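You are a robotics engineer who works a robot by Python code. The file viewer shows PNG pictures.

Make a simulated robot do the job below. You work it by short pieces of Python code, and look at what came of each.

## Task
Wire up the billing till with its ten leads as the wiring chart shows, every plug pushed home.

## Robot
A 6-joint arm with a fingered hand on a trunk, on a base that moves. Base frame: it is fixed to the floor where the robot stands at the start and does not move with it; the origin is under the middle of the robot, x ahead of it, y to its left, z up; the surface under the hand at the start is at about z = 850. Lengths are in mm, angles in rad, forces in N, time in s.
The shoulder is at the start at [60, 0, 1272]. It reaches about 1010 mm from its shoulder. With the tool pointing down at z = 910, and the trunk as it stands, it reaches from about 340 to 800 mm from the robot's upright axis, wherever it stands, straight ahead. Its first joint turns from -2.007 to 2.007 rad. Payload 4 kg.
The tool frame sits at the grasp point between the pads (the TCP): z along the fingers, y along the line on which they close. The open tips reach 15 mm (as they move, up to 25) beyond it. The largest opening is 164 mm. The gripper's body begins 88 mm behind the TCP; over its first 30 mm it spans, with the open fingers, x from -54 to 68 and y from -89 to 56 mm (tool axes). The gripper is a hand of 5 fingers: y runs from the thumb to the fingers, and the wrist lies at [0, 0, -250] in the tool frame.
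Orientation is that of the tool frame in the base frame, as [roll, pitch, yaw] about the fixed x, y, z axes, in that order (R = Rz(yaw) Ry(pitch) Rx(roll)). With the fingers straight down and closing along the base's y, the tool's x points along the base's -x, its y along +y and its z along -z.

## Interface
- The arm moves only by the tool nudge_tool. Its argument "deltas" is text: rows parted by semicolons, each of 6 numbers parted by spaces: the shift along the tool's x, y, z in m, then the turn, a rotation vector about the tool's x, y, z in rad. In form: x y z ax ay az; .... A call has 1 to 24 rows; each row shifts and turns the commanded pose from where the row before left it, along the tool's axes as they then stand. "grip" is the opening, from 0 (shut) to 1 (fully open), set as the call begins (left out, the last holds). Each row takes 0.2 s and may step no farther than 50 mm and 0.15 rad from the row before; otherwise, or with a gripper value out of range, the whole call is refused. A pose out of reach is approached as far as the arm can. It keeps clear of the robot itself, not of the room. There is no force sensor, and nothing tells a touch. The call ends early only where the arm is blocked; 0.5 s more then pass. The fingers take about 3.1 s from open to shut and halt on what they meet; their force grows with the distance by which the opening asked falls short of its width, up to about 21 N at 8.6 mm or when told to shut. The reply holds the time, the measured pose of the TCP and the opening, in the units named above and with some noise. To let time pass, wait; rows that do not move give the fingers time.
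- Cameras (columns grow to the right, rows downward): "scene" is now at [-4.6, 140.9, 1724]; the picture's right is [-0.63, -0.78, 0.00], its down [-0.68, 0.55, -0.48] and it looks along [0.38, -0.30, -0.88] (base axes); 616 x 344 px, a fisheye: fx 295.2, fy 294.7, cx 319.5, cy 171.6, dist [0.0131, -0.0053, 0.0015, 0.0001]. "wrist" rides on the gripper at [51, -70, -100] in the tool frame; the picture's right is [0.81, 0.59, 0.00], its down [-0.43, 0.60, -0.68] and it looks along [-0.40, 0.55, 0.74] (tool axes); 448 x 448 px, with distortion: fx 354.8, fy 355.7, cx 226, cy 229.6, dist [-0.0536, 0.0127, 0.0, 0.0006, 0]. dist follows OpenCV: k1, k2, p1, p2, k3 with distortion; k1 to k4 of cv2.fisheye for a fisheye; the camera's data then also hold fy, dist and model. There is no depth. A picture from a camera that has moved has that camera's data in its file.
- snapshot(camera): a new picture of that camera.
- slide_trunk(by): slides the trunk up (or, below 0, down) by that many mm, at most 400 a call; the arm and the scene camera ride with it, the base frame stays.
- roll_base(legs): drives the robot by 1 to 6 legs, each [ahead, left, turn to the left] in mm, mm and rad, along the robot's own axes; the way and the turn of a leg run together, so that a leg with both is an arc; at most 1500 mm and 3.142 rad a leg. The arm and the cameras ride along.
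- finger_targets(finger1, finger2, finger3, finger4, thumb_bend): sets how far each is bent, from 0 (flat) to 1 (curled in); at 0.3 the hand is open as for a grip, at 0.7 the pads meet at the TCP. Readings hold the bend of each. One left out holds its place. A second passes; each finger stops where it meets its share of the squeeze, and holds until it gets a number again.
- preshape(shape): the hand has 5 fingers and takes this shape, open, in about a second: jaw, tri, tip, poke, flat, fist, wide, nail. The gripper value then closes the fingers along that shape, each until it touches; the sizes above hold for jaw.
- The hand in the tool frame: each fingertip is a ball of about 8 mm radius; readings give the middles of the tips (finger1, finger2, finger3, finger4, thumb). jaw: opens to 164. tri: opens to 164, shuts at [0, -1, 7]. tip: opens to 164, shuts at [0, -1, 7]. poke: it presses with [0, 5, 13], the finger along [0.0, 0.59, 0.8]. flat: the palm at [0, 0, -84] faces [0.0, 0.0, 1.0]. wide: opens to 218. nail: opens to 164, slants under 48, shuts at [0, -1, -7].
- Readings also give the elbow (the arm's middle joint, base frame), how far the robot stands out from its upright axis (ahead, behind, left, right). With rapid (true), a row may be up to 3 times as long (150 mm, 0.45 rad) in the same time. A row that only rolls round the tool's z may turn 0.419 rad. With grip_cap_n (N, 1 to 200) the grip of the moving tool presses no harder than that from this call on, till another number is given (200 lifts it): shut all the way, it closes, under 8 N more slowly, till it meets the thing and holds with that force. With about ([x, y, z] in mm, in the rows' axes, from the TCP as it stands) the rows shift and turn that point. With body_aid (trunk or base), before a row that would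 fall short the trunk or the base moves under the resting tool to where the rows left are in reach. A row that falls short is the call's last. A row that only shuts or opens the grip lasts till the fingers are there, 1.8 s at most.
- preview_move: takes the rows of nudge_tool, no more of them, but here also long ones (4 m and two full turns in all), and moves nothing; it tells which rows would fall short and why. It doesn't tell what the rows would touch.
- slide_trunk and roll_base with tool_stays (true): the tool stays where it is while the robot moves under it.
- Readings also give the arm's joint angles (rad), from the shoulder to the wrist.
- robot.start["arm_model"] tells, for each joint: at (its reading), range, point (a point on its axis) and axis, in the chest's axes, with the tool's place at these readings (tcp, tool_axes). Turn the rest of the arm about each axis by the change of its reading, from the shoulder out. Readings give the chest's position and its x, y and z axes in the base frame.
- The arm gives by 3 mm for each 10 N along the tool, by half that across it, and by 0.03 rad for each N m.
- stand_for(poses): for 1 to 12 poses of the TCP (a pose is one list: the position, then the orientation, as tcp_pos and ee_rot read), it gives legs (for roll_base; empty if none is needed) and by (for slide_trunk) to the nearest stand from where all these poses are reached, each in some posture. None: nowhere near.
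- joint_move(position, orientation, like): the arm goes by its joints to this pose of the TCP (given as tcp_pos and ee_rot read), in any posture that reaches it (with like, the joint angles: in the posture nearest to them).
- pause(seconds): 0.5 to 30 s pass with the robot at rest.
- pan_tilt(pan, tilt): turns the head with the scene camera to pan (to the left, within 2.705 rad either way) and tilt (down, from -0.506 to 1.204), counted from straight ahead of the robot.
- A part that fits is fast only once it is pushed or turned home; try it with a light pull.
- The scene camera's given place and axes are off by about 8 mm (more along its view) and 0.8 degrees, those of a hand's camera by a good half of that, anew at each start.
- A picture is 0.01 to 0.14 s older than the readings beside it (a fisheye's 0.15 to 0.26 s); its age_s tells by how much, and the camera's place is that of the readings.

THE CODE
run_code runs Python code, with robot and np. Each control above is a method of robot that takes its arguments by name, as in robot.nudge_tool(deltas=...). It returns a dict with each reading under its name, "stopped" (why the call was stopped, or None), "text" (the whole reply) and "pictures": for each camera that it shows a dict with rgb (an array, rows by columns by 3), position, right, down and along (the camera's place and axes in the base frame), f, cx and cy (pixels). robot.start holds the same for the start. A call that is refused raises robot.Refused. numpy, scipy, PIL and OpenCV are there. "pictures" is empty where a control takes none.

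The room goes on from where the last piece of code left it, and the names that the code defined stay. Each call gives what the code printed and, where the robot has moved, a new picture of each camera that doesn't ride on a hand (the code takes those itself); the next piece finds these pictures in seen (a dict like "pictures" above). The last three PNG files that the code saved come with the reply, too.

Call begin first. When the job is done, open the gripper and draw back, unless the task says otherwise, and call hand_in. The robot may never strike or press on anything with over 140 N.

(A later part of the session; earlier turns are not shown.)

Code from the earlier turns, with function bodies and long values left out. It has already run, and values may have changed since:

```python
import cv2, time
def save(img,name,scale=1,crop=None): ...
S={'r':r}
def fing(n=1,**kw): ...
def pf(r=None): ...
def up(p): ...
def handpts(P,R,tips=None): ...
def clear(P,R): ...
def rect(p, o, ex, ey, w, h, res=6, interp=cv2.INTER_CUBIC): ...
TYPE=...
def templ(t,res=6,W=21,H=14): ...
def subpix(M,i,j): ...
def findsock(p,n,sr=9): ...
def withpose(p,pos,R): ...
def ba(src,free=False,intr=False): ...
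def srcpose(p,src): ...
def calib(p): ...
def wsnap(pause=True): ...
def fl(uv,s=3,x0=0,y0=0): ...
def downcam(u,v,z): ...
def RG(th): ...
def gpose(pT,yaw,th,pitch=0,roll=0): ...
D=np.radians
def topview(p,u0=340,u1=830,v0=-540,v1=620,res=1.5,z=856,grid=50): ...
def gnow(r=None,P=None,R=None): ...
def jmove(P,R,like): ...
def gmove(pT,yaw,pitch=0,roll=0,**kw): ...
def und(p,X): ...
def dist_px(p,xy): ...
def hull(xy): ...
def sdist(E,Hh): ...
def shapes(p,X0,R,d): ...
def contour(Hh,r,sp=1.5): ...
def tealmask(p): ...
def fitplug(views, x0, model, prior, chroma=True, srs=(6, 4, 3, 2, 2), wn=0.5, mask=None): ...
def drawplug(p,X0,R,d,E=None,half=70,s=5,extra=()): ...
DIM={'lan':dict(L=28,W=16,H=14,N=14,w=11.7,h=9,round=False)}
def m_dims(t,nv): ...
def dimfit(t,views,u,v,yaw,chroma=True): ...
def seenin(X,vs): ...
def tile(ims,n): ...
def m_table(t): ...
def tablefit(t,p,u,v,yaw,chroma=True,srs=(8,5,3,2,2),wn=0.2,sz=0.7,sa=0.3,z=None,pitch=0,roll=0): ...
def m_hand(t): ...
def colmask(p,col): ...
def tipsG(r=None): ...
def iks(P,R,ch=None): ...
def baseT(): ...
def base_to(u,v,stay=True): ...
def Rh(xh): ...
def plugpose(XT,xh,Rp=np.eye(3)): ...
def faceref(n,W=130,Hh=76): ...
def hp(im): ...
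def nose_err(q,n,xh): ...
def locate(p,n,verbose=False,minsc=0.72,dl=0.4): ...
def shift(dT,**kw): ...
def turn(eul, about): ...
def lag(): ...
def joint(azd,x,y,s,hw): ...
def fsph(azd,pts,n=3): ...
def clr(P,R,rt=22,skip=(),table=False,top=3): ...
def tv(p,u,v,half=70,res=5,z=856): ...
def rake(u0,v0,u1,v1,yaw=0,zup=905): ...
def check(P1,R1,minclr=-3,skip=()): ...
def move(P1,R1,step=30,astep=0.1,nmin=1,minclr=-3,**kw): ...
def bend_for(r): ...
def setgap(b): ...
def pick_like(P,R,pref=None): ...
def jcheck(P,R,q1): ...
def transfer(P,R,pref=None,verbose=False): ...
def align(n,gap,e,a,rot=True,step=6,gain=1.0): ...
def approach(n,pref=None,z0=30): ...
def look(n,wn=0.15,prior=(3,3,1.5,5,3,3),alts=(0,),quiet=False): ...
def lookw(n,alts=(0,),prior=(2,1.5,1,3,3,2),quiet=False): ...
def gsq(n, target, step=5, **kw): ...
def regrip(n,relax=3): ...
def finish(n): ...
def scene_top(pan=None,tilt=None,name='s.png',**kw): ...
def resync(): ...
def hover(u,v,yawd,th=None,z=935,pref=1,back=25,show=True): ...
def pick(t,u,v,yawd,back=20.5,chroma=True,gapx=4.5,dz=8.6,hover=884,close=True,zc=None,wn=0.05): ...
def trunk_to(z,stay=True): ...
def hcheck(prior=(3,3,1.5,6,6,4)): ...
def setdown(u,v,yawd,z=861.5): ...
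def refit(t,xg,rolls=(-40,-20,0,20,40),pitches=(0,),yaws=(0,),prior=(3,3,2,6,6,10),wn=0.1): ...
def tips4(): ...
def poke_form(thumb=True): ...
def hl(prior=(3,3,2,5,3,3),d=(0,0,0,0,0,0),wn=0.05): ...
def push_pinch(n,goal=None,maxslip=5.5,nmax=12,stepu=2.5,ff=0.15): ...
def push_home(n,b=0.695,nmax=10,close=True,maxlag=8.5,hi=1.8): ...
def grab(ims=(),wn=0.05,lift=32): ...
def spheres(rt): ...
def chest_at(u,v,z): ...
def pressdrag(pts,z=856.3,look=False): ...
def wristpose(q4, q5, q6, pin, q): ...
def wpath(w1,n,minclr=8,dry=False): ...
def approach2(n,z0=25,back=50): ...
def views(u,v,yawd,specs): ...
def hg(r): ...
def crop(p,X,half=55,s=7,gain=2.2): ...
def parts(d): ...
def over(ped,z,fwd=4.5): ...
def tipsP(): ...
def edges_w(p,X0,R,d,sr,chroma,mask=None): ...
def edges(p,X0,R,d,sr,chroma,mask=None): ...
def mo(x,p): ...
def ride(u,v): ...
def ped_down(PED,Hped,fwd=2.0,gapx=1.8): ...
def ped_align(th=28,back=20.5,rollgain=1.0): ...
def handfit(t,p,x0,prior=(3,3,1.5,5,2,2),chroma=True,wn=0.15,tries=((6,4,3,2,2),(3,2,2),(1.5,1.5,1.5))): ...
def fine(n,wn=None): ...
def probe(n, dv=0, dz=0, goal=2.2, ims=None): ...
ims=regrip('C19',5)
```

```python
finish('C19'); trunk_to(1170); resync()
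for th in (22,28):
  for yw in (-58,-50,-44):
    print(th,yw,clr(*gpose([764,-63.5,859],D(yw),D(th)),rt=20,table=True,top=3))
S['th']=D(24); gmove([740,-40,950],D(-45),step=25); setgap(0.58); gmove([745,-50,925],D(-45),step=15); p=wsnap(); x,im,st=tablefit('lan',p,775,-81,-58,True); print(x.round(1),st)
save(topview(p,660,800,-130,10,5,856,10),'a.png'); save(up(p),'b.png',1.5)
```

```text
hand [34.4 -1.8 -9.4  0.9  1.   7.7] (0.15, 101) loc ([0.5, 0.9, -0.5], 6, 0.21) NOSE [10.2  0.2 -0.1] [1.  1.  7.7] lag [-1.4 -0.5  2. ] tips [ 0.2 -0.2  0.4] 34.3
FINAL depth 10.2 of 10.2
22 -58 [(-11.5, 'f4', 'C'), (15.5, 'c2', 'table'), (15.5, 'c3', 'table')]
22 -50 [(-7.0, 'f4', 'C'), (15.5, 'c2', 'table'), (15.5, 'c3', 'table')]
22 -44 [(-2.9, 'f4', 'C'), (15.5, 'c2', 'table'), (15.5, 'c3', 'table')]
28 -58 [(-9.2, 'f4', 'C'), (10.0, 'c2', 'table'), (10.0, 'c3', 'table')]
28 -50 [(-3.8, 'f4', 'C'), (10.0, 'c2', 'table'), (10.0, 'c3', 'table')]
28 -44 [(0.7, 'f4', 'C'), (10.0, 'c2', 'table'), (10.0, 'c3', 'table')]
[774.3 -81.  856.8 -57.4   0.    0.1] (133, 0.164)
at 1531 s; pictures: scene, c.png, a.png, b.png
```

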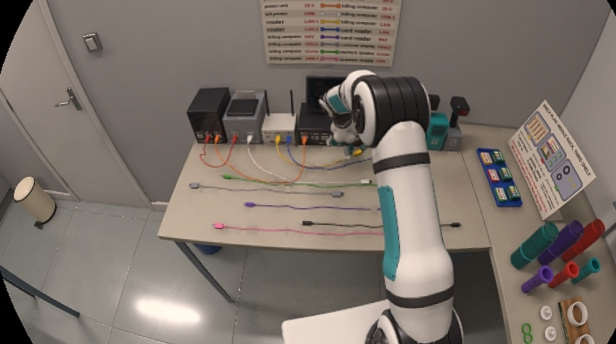

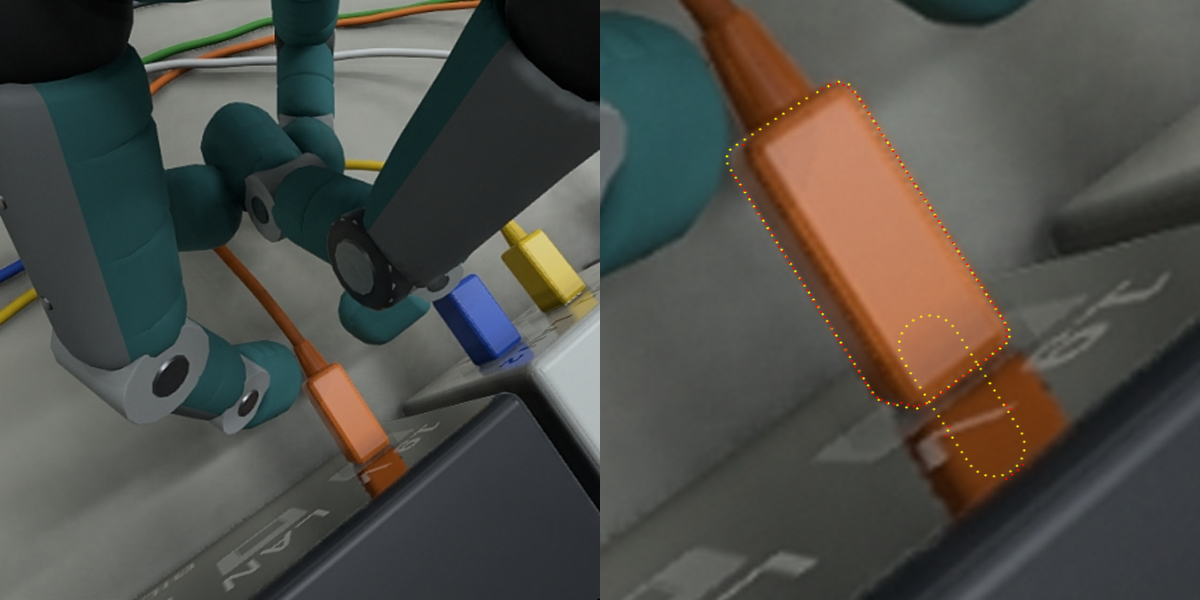

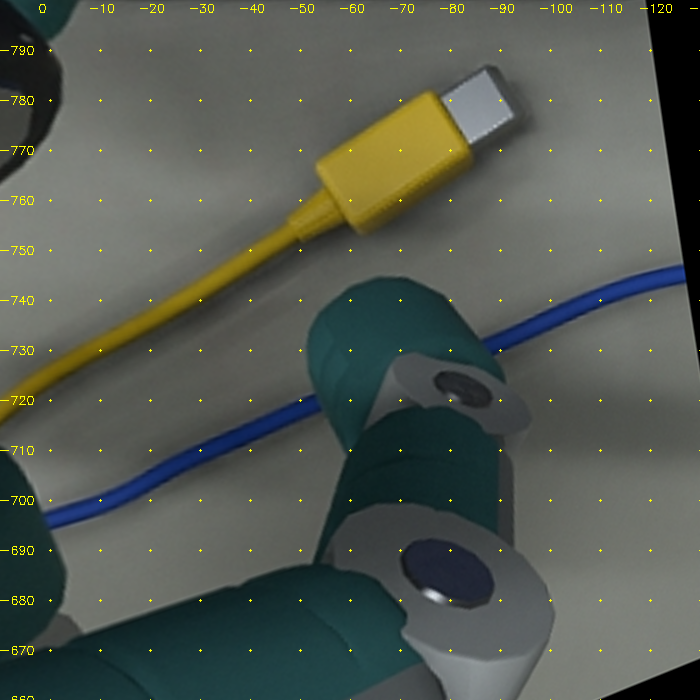

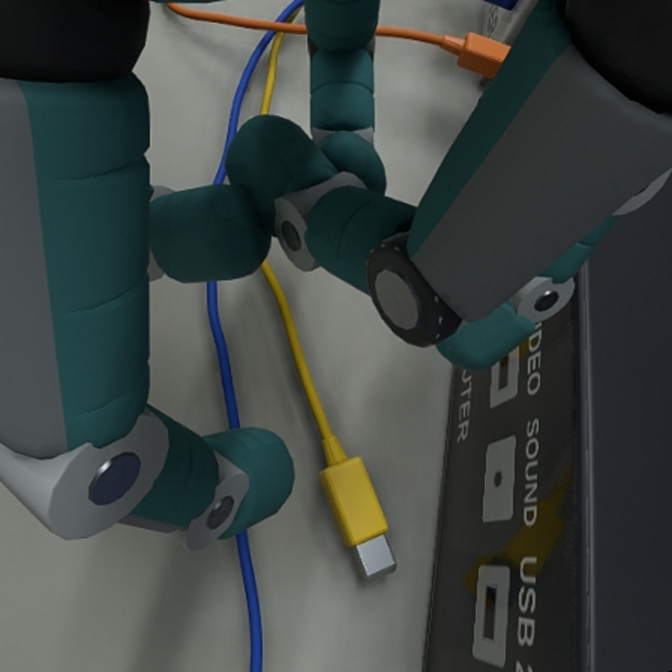

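```python
S['th']=D(28); y=D(-22); fing(2,finger1=0.69,finger4=0.69); gmove([745,-88,915],y,step=15,astep=0.06); print(S['r']['joint angles'],clr(*gpose([783,-43,859],y,S['th']),10))
rake(748,-92,712,-96,y,zup=895); rake(783,-43,753,-52,y,zup=895); setgap(0.58); gmove([725,-50,925],D(-35),step=15)
p=wsnap(); save(topview(p,660,800,-130,10,5,856,10),'a.png')
```

```text
[0.122, 0.738, 0.0, 1.637, -0.625, 0.401, -2.093] [(3.3, 'f4', 'C'), (10.1, 'th', 'C'), (14.1, 'f1', 'C')]
at 1552 s; pictures: scene, a.png
```

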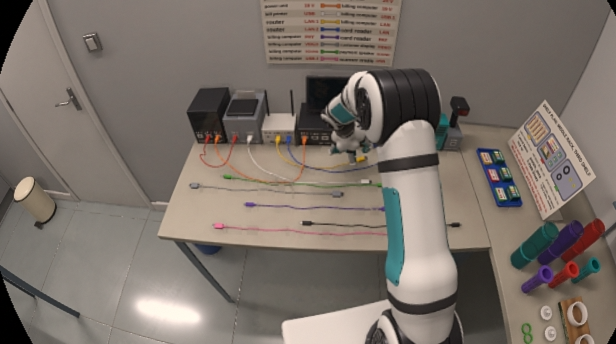

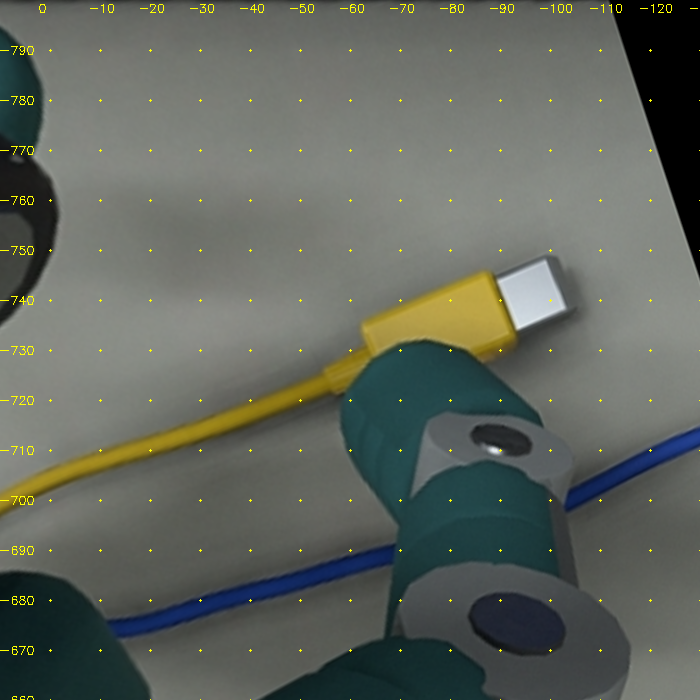

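```python
S['th']=D(26); print(clr(*gpose([729.5,-71,859],D(-68),S['th']),rt=28,table=True,top=2))
gmove([722,-62,915],D(-68),step=15)
pick('lan',737,-90,-68,back=20.5,dz=8.0,gapx=2.5,close=False); x_=S['xh']
def grab2(lift=32,wn=0.05):
    fing(2,finger1=0.9,finger4=0.9); shift([0,0,6],step=3); fing(2,finger1=1.0,finger4=1.0); shift([0,0,lift],step=10)
    tg=tipsG(); c=tg.mean(0); yw=np.degrees(np.arctan2(tg[0,0]-tg[1,0],tg[1,1]-tg[0,1])); rl=np.degrees(np.arctan2(tg[1,2]-tg[0,2],tg[1,1]-tg[0,1]))
    x=S['xh']; L0=x[0]+0.5; over=-x[2]
    g=np.array([c[0]+L0,c[1]+L0*D(yw)+0.7,c[2]-over-0.5,yw,1,rl])
    im=refit(S['t'],g,rolls=(rl,) if DIM[S['t']].get('rollfix') else (rl-6,rl+6),pitches=(-3,4),yaws=(-3,3),wn=wn); print(tipsP())
    save(np.hstack([cv2.resize(up(S['p']),(700,700),interpolation=cv2.INTER_CUBIC),im]),'a.png',0.8)
if abs(x_[1])<1.5 and abs(x_[0]-20.5)<2.5: grab2()
```

```text
[(10.9, 'f4', 'C'), (11.9, 'c2', 'table')]
table [737.6 -91.3 857.2 -67.5   0.    0. ] (163, 0.145)
low [ 18.7   0.3 -15.8   0.2   0.    0. ] (147, 0.152, 78)
down 858.8 [19.4 -0.3 -2.2 -0.1  0.   0. ] (173, 0.165, 99) [[0.0, -18.7, 0.9], [1.7, 19.0, 0.2]]
refit [ 14.8   0.1  -2.4  -9.2   1.9 -29.2] (137, 0.116, 68) [[-7.4, -8.4, 3.3], [-1.4, 18.2, -1.0]]
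[[-20.7, -12.8, -1.4], [-18.9, 13.0, 8.1]]
at 1566 s; pictures: scene, b.png, a.png
```

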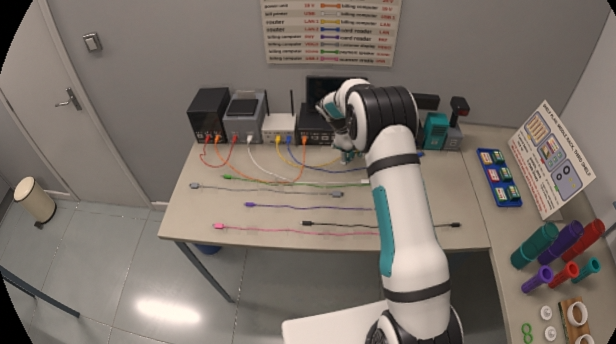

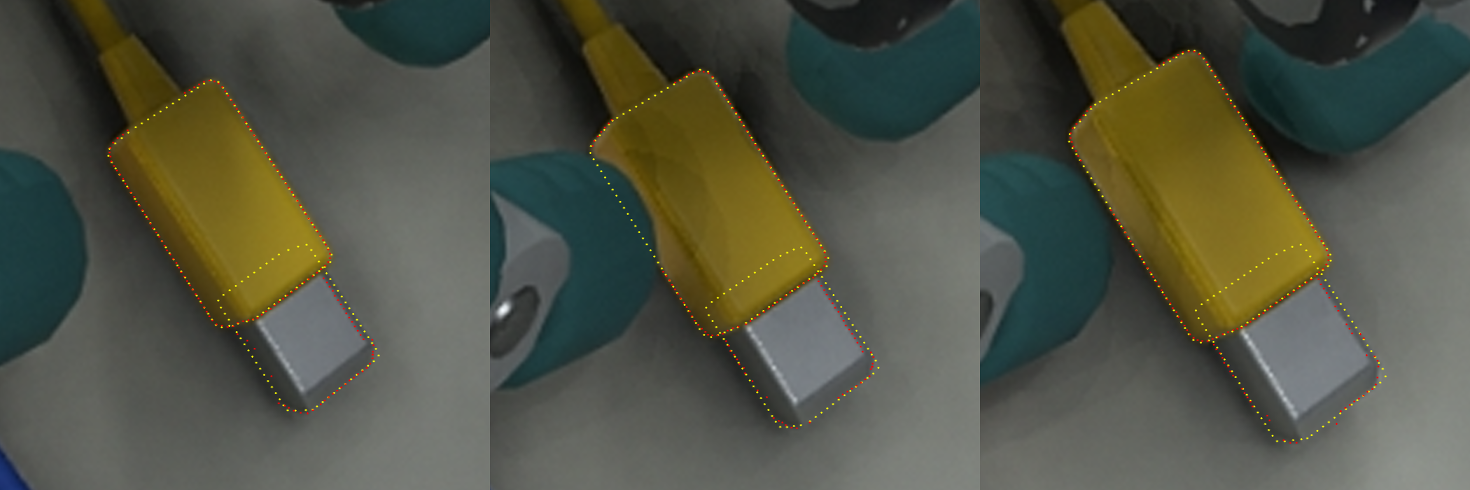

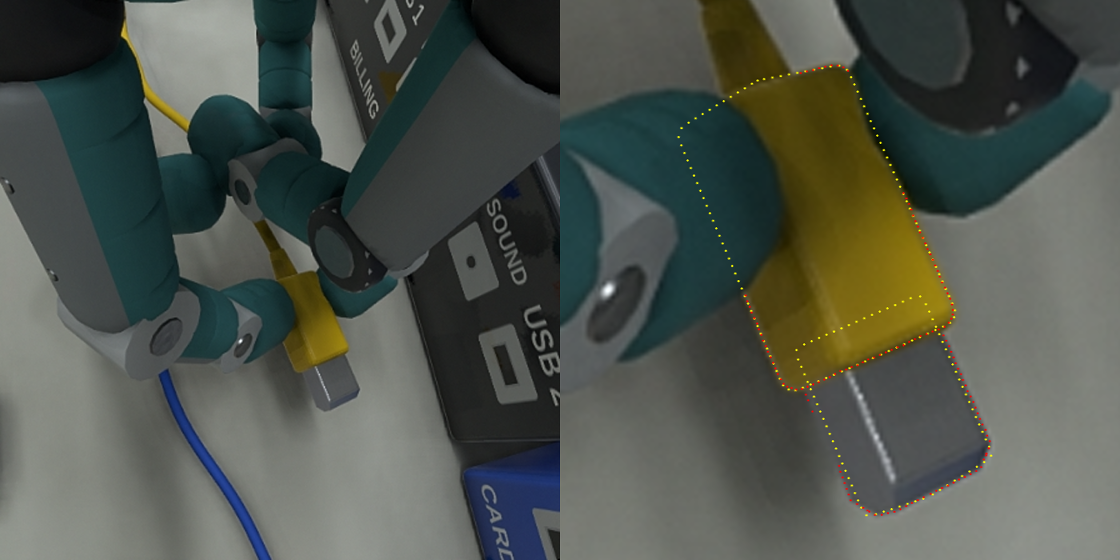

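```python
y=D(-60); gmove([722,-64,875],y,step=8); gmove([722,-64,862],y,step=3); hg(19); gmove([720,-60,890],y,step=6); setgap(0.58); gmove([715,-55,915],y,step=10)
p=wsnap(); save(topview(p,660,800,-130,10,5,856,10),'a.png')
```

```text
at 1574 s; pictures: scene, a.png
```

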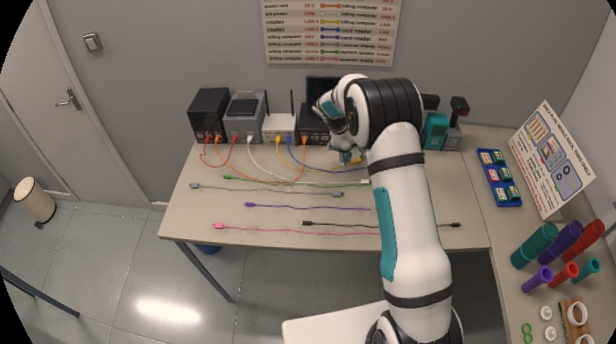

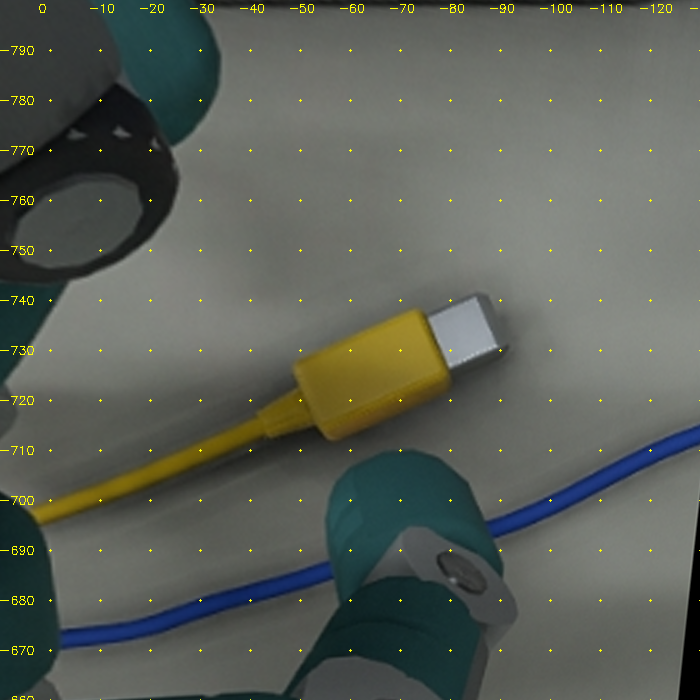

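```python
pick('lan',729.3,-77,-65,back=20.5,dz=9.2,gapx=2.0,close=False); x_=S['xh']; print(gnow()[0])
if abs(x_[1])<1.5 and abs(x_[0]-20.5)<2.5: grab2()
```

```text
table [729.9 -76.8 856.6 -66.2  -0.    0.1] (157, 0.149)
low [ 20.7  -0.5 -16.1   0.2   0.    0. ] (122, 0.145, 79)
down 859.7 [20.6 -0.  -2.7  0.3  0.   0. ] (150, 0.153, 87) [[0.7, -17.7, 0.6], [1.3, 17.8, -0.2]]
[721.66  -57.706 860.791]
refit [16.4 -0.7 -2.8  0.   3.1 -0.1] (145, 0.108, 69) [[-3.7, -13.9, 1.7], [-4.2, 13.4, 1.8]]
[[-20.3, -13.2, 3.5], [-20.8, 14.1, 3.6]]
at 1586 s; pictures: scene, b.png, a.png
```

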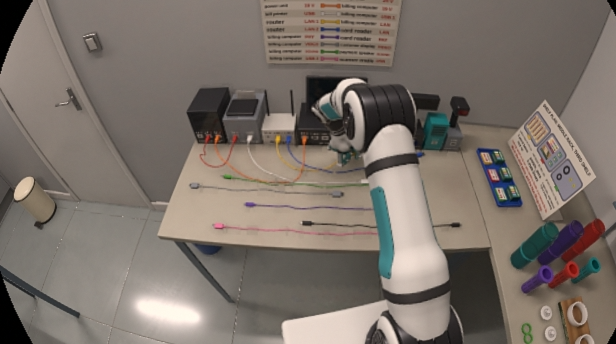

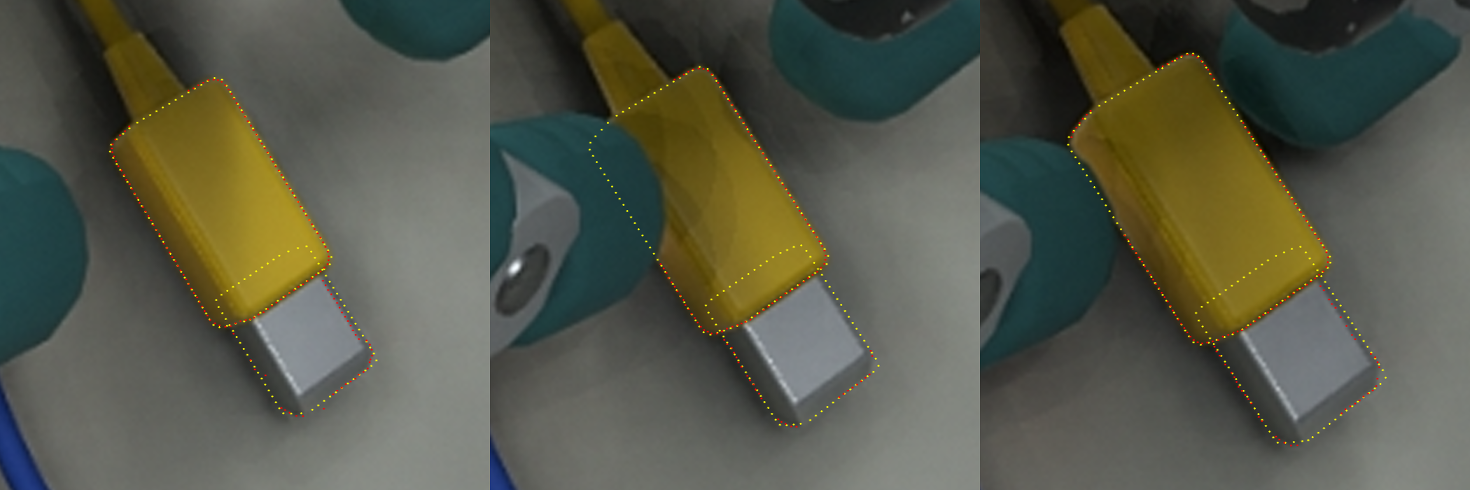

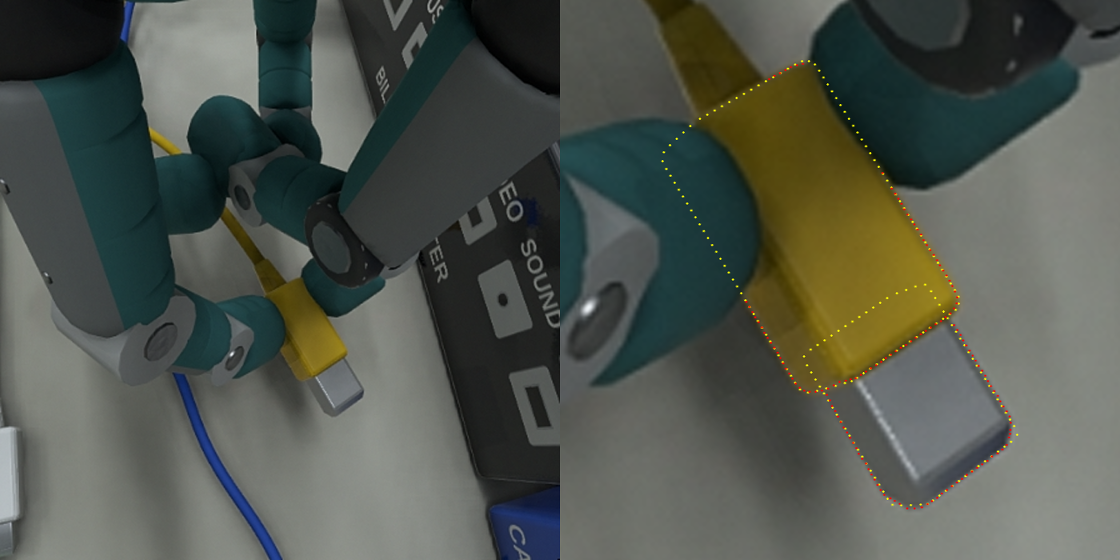

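```python
gmove([705,-25,908],D(-45),step=12,astep=0.06); gmove([705,35,918],D(-15),step=12,astep=0.06); gmove([722,80,922],D(-3),step=12,astep=0.06)
trunk_to(1060); resync(); hl(); print(S['r']['joint angles']); save(up(S['p']),'a.png',1.5)
```

```text
hand [16.6 -0.7 -2.2  0.1  3.2 -0.2] (0.128, 68) [[-3.7, -13.9, 1.7], [-4.2, 13.4, 1.8]] tips over centre 2.8 gap 27.3 z 920.9
[-0.103, 0.56, 0.0, 1.588, -0.309, 0.592, -2.515]
at 1596 s; pictures: scene, a.png
```

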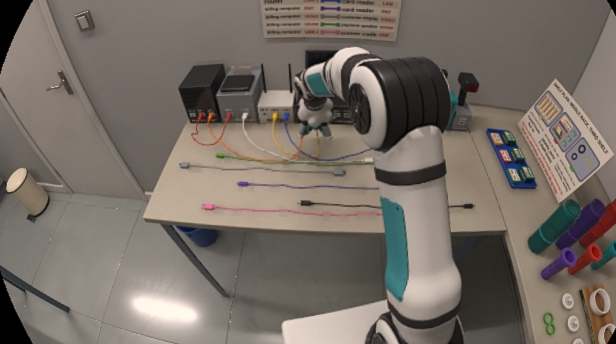

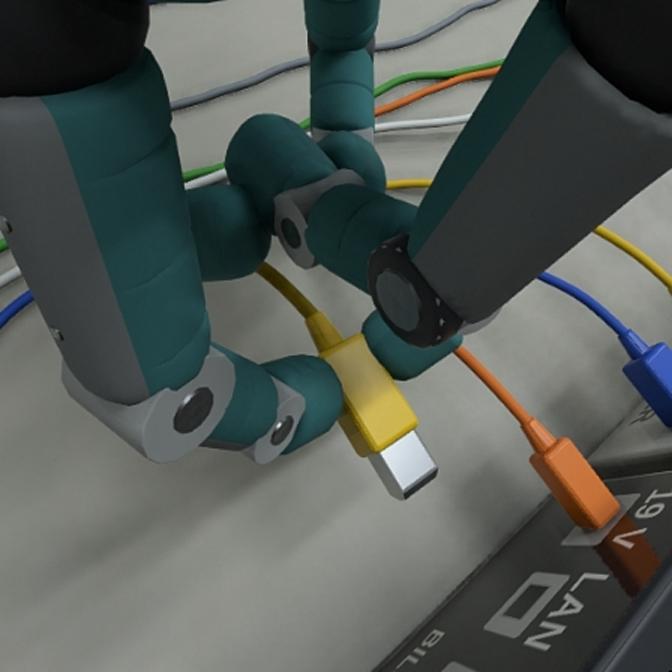

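```python
def start(n,goal,**kw):
    approach2(n,**kw); save(np.hstack([cv2.resize(up(S['p']),(700,700),interpolation=cv2.INTER_CUBIC),S['im']]),'a.png',0.8)
    if np.abs(S['e'][1:]).max()<0.9 and S['st'][2]>40 and S['inf'] and S['inf'][3]>=3: push_pinch(n,goal=goal,maxslip=2.5)
start('CLAN',7.8)
```

```text
hand [16.6 -0.7 -2.3  0.2  3.3 -0.3] (144, 0.13, 67)
hand [16.6 -0.7 -2.2  0.1  3.3 -0.5] (0.123, 69) loc ([0.2, 1.0, -0.2], 7, 0.16) NOSE [-18.4   0.3  -1. ] [ 0.   0.2 -0.4] lag [-1.6 -0.3  1. ] tips [-4.  -0.2  1.8]
hand [16.6 -0.7 -2.2 -0.   3.2 -0.5] (0.122, 70) loc ([0.7, 0.1, 0.1], 10, 0.16) NOSE [-10.2   0.6  -0.5] [-0.1 -0.3  0.3] lag [-1.4 -1.   1.6] tips [-4.  -0.2  1.8]
hand [16.6 -0.8 -2.2 -0.2  3.  -0.5] (0.12, 69) loc ([0.8, 1.1, -0.6], 11, 0.17) NOSE [-2.7 -0.3  0.6] [-0.3 -0.4  0.2] lag [-1.2 -0.7  1. ] tips [-4.  -0.2  1.8]
hand [16.6 -0.8 -2.2 -0.3  2.9 -0.4] (0.119, 71) loc ([1.1, 1.2, -0.3], 10, 0.14) NOSE [-1.9 -0.3  0.5] [-0.4 -0.5  0.3] lag [-1.3 -0.5  0.6] tips [-4.  -0.2  1.8]
hand [16.6 -0.8 -2.2 -0.2  3.  -0.4] (0.122, 69) loc ([1.4, 1.2, -0.4], 10, 0.15) NOSE [-2.2 -0.2 -0.7] [-0.3 -0.4  0.3] lag [-1.1 -0.3  1.3] tips [-4.  -0.2  1.8]
[-0.093, 0.686, 0.0, 1.471, -0.318, 0.51, -2.557]
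hand [16.6 -0.8 -2.2 -0.2  2.9 -0.3] (0.123, 69) loc ([0.2, 0.8, -1.2], 10, 0.14) NOSE [-0.4 -0.1  0. ] [-0.3 -0.5  0.3] lag [-0.4 -0.3  1. ] tips [-4.  -0.2  1.8]
hand [16.3 -0.8 -2.2 -0.1  3.1 -0.3] (0.133, 69) loc ([0.3, 1.3, -0.6], 10, 0.13) NOSE [ 2.3  0.3 -0.1] [-0.3 -0.3  0.4] lag [-0.9 -0.7  1. ] tips [-4.  -0.2  1.8]
hand [15.4 -1.2 -2.4 -0.7  3.  -0.2] (0.128, 68) loc ([0.8, 2.1, -1.0], 10, 0.15) NOSE [3.3 0.3 0.1] [-0.8 -0.4  0.6] lag [-0.2 -1.1  0.9] tips [-5.3  0.   0.9]
hand [14.2 -1.  -2.8  0.   3.7  0.3] (0.139, 65) loc ([1.5, 0.5, -0.4], 9, 0.17) NOSE [4.5 0.1 0.4] [-0.1  0.2  1. ] lag [-0.1 -1.   0.4] tips [-6.2  0.5  0.6]
hand [14.  -0.8 -3.   0.7  4.3 -0.1] (0.128, 68) loc ([0.5, 1.2, -1.1], 9, 0.15) NOSE [6.7 0.3 0.1] [0.7 0.9 0.5] lag [ 0.  -0.8  0.5] tips [-6.2  0.5  0.6]
hand [13.3 -1.  -2.9  0.1  3.8 -0.3] (0.141, 64) loc ([1.1, 0.4, -0.8], 8, 0.18) NOSE [ 7.1  0.3 -0.2] [0.  0.5 0.4] lag [ 1.4 -0.9  0.7] tips [-6.9 -0.3  0.9]
hand [12.4 -0.8 -2.9  0.7  3.2 -0.3] (0.147, 64) loc ([1.2, 0.7, -0.7], 5, 0.15) NOSE [ 7.6  0.3 -0.2] [ 0.6 -0.1  0.4] lag [ 1.5 -0.6  0.9] tips [-6.9 -0.3  0.9]
hand [11.7 -1.2 -3.1 -0.1  3.5 -0.4] (0.143, 64) loc ([0.6, 1.0, -0.3], 4, 0.08) NOSE [ 8.   0.4 -0.1] [-0.2  0.1  0.4] lag [ 2.  -1.   0.8] tips [-8.3  0.1  0.7]
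slip 0.5
at 1612 s; pictures: scene, a.png, b.png
```

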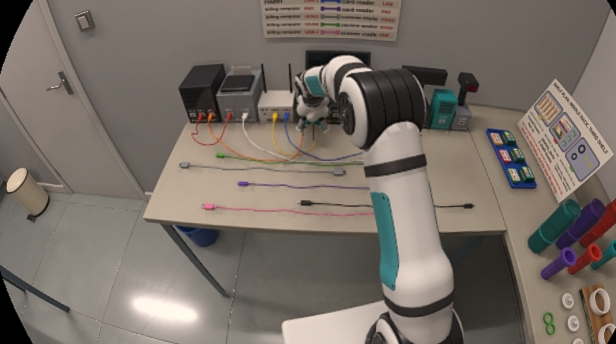

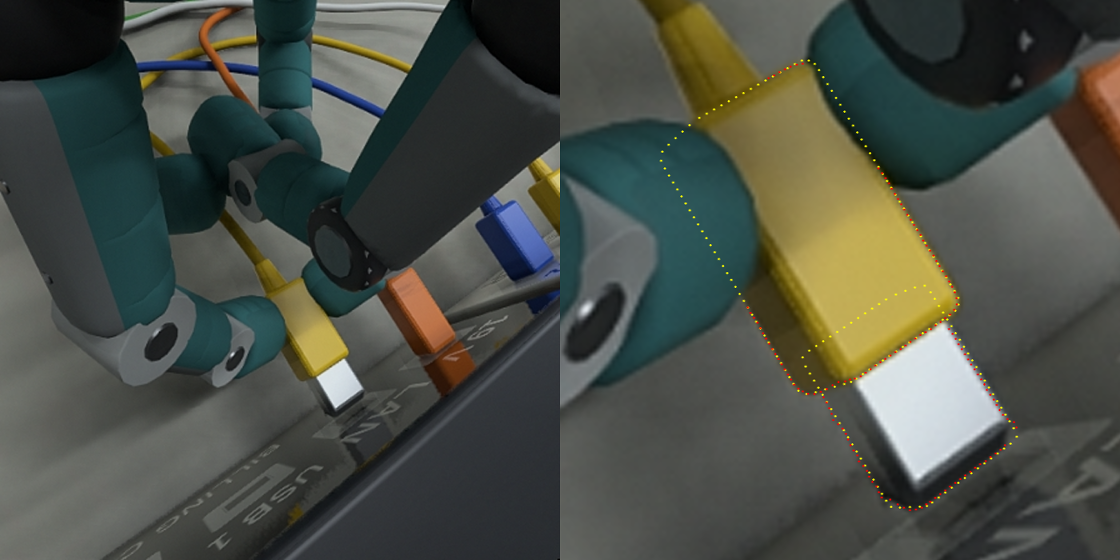

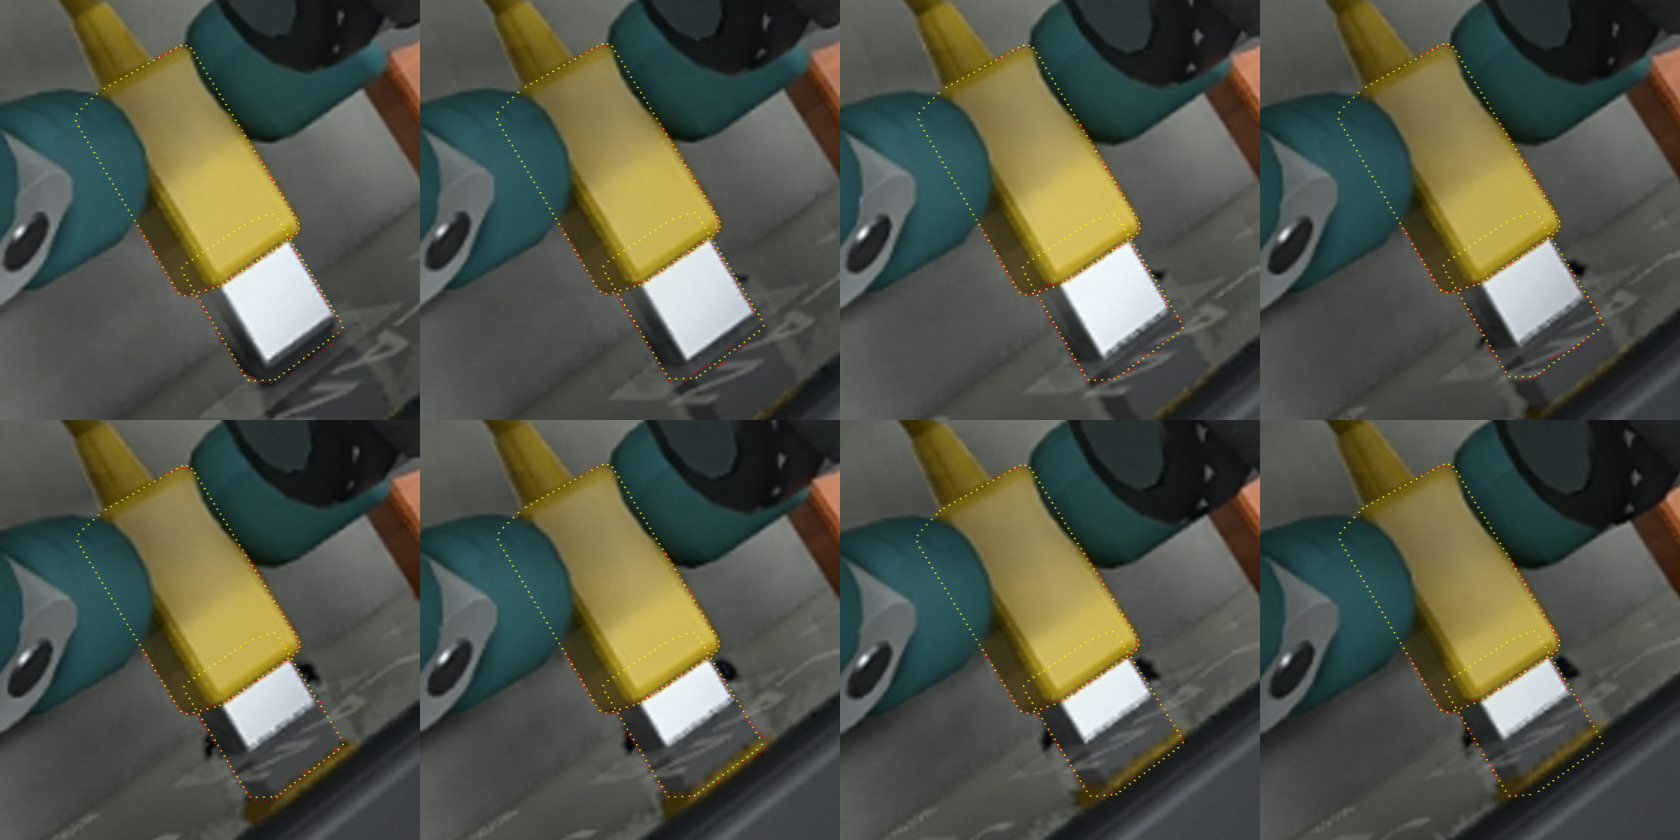

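```python
def home(n,relax=5,b=0.705,mind=None,**kw):
    ims=regrip(n,relax); save(np.hstack(ims),'a.png',0.6); N=DIM[TYPE[n]]['N']
    if S['depth']>(mind or N-6.5) and S['st'][2]>60: print(push_home(n,b=b,**kw))
home('CLAN',6,0.70)
```

```text
hand [23.  -1.  -3.6 -0.3  3.  -0.3] (0.132, 102) loc ([1.3, 0.8, -0.3], 10, 0.15) NOSE [8.  0.2 0.4] [-0.4 -0.5  0.4] lag [-0.7 -0.7  0.6] tips [0.1 0.1 0.6] 35.8
hand [36.2 -0.   0.4 -0.5 -0.6  0.3] (0.149, 122) loc ([0.8, 1.5, -0.5], 8, 0.17) NOSE [8.1 0.2 0.1] [-0.6 -0.4  0.3] lag [-1.7 -1.1  0.7] tips [0.1 0.1 0.6] 35.8
hand [36.4 -0.4  0.   0.6 -3.   0.4] (0.147, 122) loc ([1.0, 1.2, -0.2], 8, 0.17) NOSE [7.9 0.  0.6] [ 0.4 -2.8  0.4] lag [-1.3 -1.1  0.4] tips [-1.8  0.  -0.7] 18.4
hand [33.9  0.2 -0.2  1.5 -3.   0.3] (0.143, 119) loc ([1.4, 0.8, -0.9], 9, 0.14) NOSE [7.9 0.1 0.4] [ 1.4 -2.6  0.2] lag [ 0.9 -0.9  0.5] tips [-3.   0.2 -2.4] 17.1
hand [31.4 -0.1 -0.1  1.6 -2.7  1.2] (0.129, 113) loc ([0.9, 1.1, -0.5], 9, 0.12) NOSE [ 7.8 -0.   0.7] [ 1.4 -2.2  1.1] lag [ 1.4 -0.7  1.4] tips [-5.2 -0.8 -2.2] 18.2
hand [29.1 -0.1 -1.2  1.6 -2.3  1. ] (0.125, 107) loc ([0.3, 0.7, -0.8], 9, 0.12) NOSE [8.1 0.  0.6] [ 1.4 -1.8  0.8] lag [ 1.9 -0.3  1.5] tips [-5.2 -0.8 -2.2] 18.2
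hand [28.2 -0.7 -1.5 -0.7 -1.9  1.3] (0.13, 102) loc ([0.4, 1.5, -0.8], 10, 0.16) NOSE [8.9 0.1 0.4] [-0.8 -1.2  1.1] lag [ 3.2 -1.   2.3] tips [-5.2  1.  -2.8] 18.2
hand [29.3 -0.  -1.9  0.5 -1.4  1. ] (0.116, 104) loc ([1.2, 1.2, -0.1], 10, 0.18) NOSE [12.8  0.1  0.3] [ 0.4 -0.7  0.8] lag [ 3.4 -0.3  2.5] tips [-4.2  1.  -1.8] 18.0
hand [28.4 -0.1 -2.5  0.4 -1.3  0.8] (0.099, 109) loc ([1.0, 0.9, -0.4], 9, 0.13) NOSE [12.9  0.2  0.1] [ 0.3 -0.4  0.6] lag [ 4.4 -0.4  2.5] tips [-5.4  0.9 -2.6] 18.1
2
at 1628 s; pictures: scene, a.png, b.png
```

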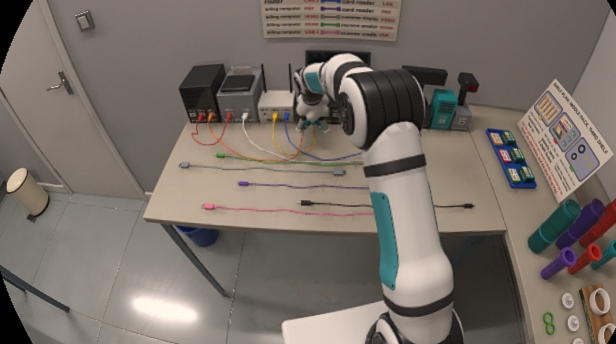

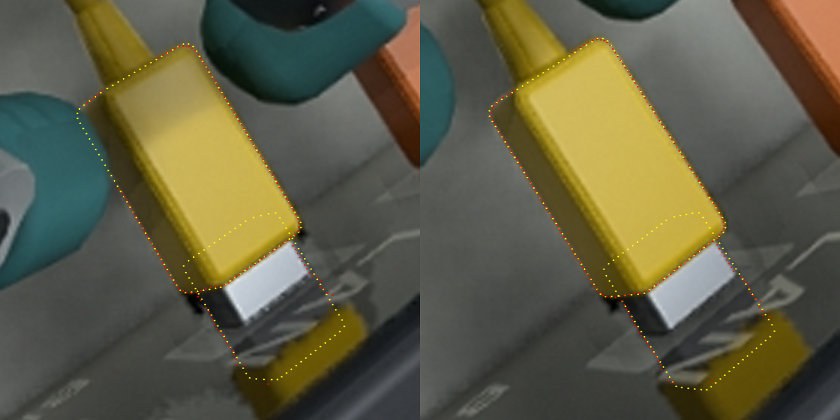

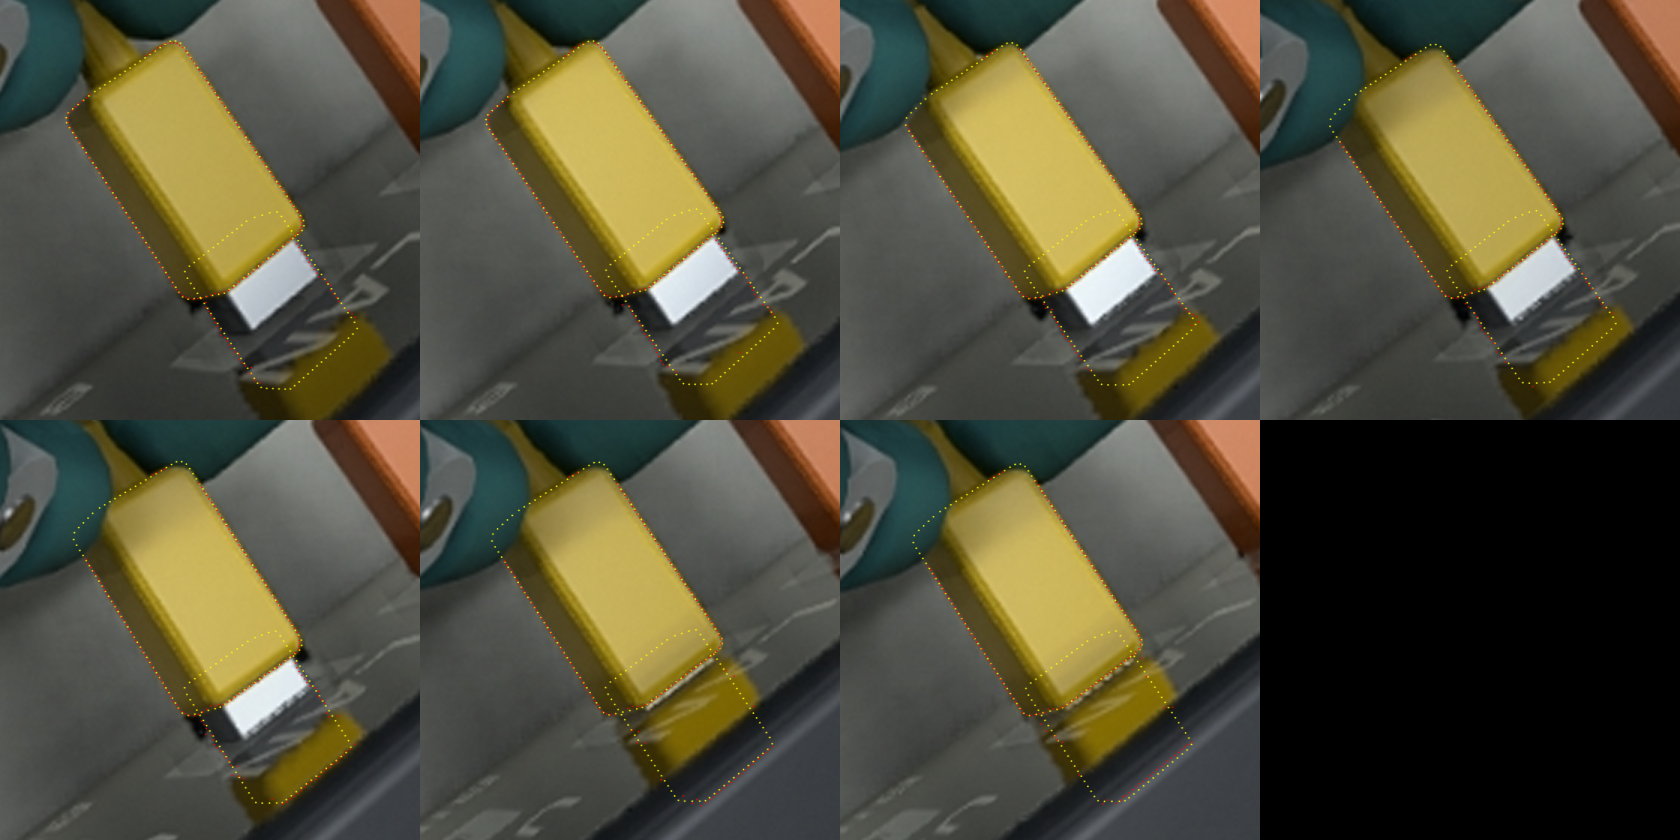

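```python
shift([1.5,0,0.2],step=1.5,minclr=-6); e,a=lookw('CLAN'); save(S['im'],'a.png')
finish('CLAN'); trunk_to(1190); resync(); gmove([680,330,1000],D(-20),step=30); scene_top()
```

```text
hand [27.7 -0.2 -2.7  0.3 -1.7  1. ] (0.1, 108) loc ([0.8, 1.3, -1.5], 9, 0.14) NOSE [12.9  0.1  0.2] [ 0.2 -0.8  0.8] lag [ 5.2 -0.5  2.6] tips [-6.8  1.  -3.1] 18.4
hand [35.5 -1.  -9.7  0.7  0.7  0.8] (0.132, 113) loc ([1.2, 0.6, -0.4], 9, 0.16) NOSE [13.1  0.2 -0.1] [0.6 0.8 0.8] lag [-0.2 -1.3  0.9] tips [0.3 0.  0.5] 34.7
FINAL depth 13.1 of 13.0
at 1641 s; pictures: scene, a.png, c.png, s.png
```

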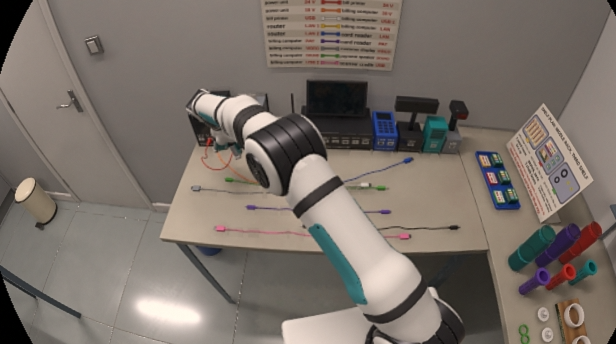

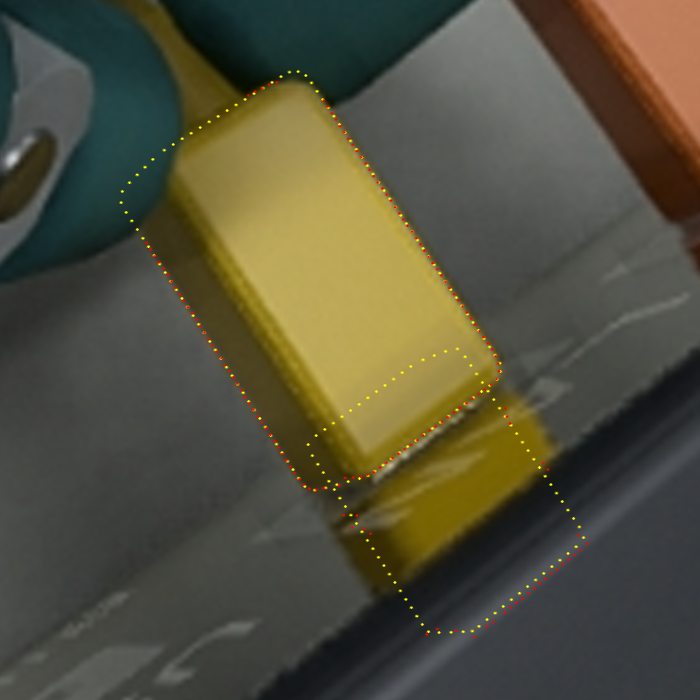

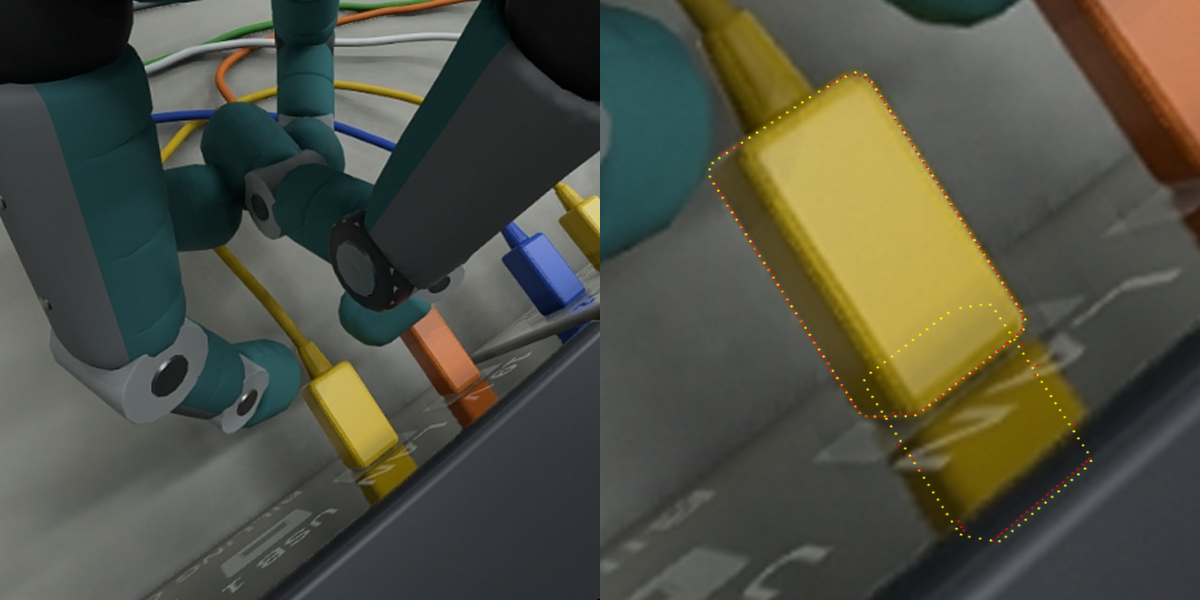

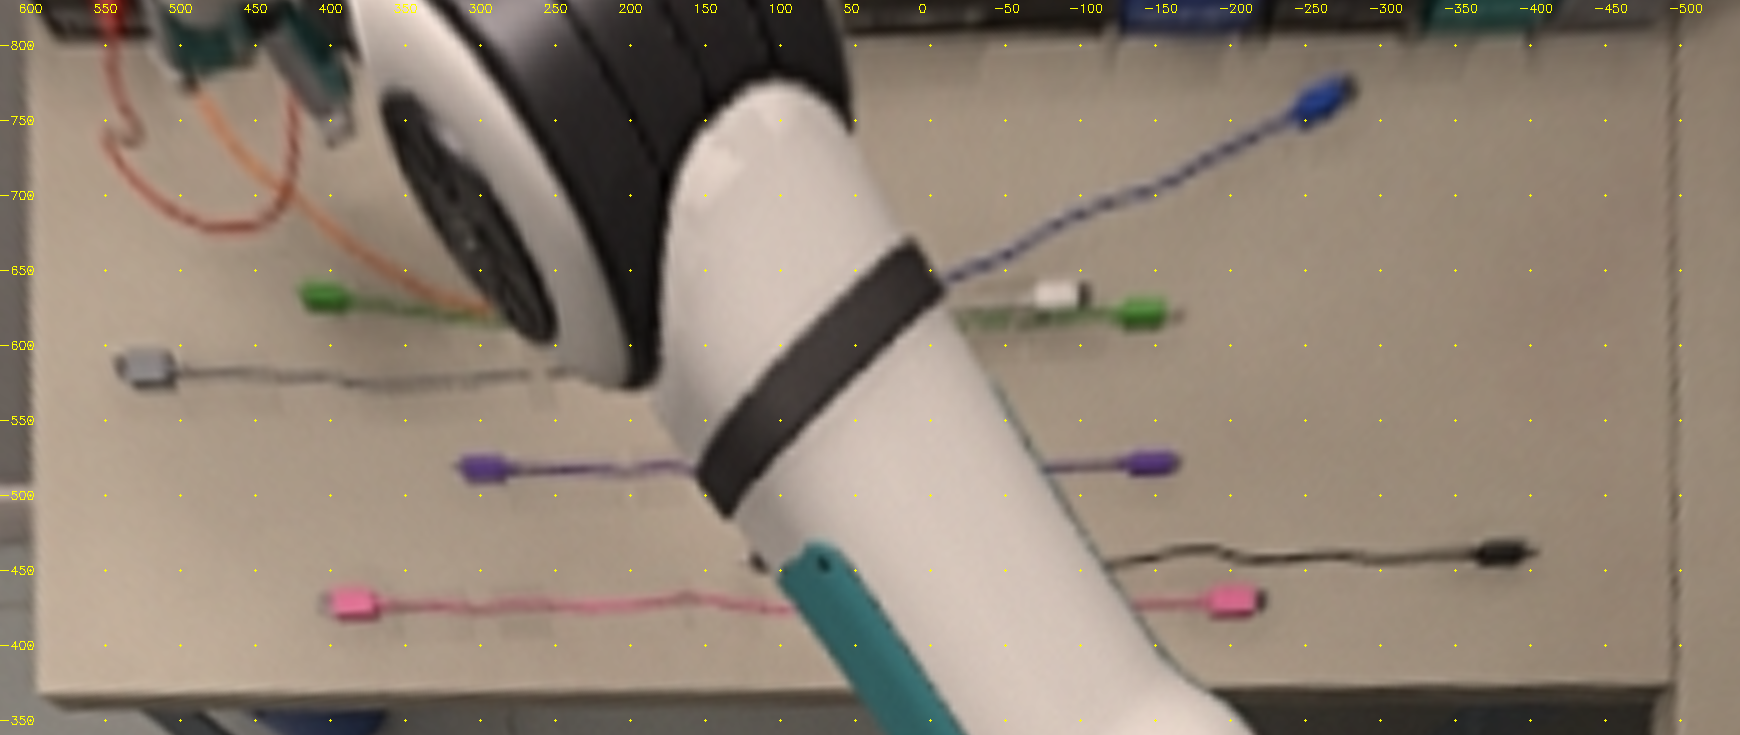

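```python
gmove([600,60,1010],D(-70),step=35); S['th']=D(26); ride(2,250)
transfer(*gpose([570,330,1010],D(80),S['th']),1)
hover(630,413,85,26,z=945,pref=1); print(S['r']['joint angles']); save(topview(S['p'],540,720,300,480,4.5,856,10),'a.png'); save(up(S['p']),'b.png',1.5)
```

```text
base (array([  2.456, 254.726]), -0.003) [-0.267, 0.595, 0.0, 1.63, -0.517, 1.058, -1.119]
to [0.36 0.42 0.   1.93 0.62 0.86 1.2 ] (140.1, 'f4', 'P') 986 
clear at pick [(11.9, 'c2', 'table'), (11.9, 'c3', 'table')]
to [0.25 0.67 0.   1.71 0.64 0.83 1.2 ] (97.9, 'c2', 'table') 945 
[0.244, 0.668, 0.0, 1.709, 0.632, 0.827, 1.215]
at 1654 s; pictures: scene, a.png, b.png
```

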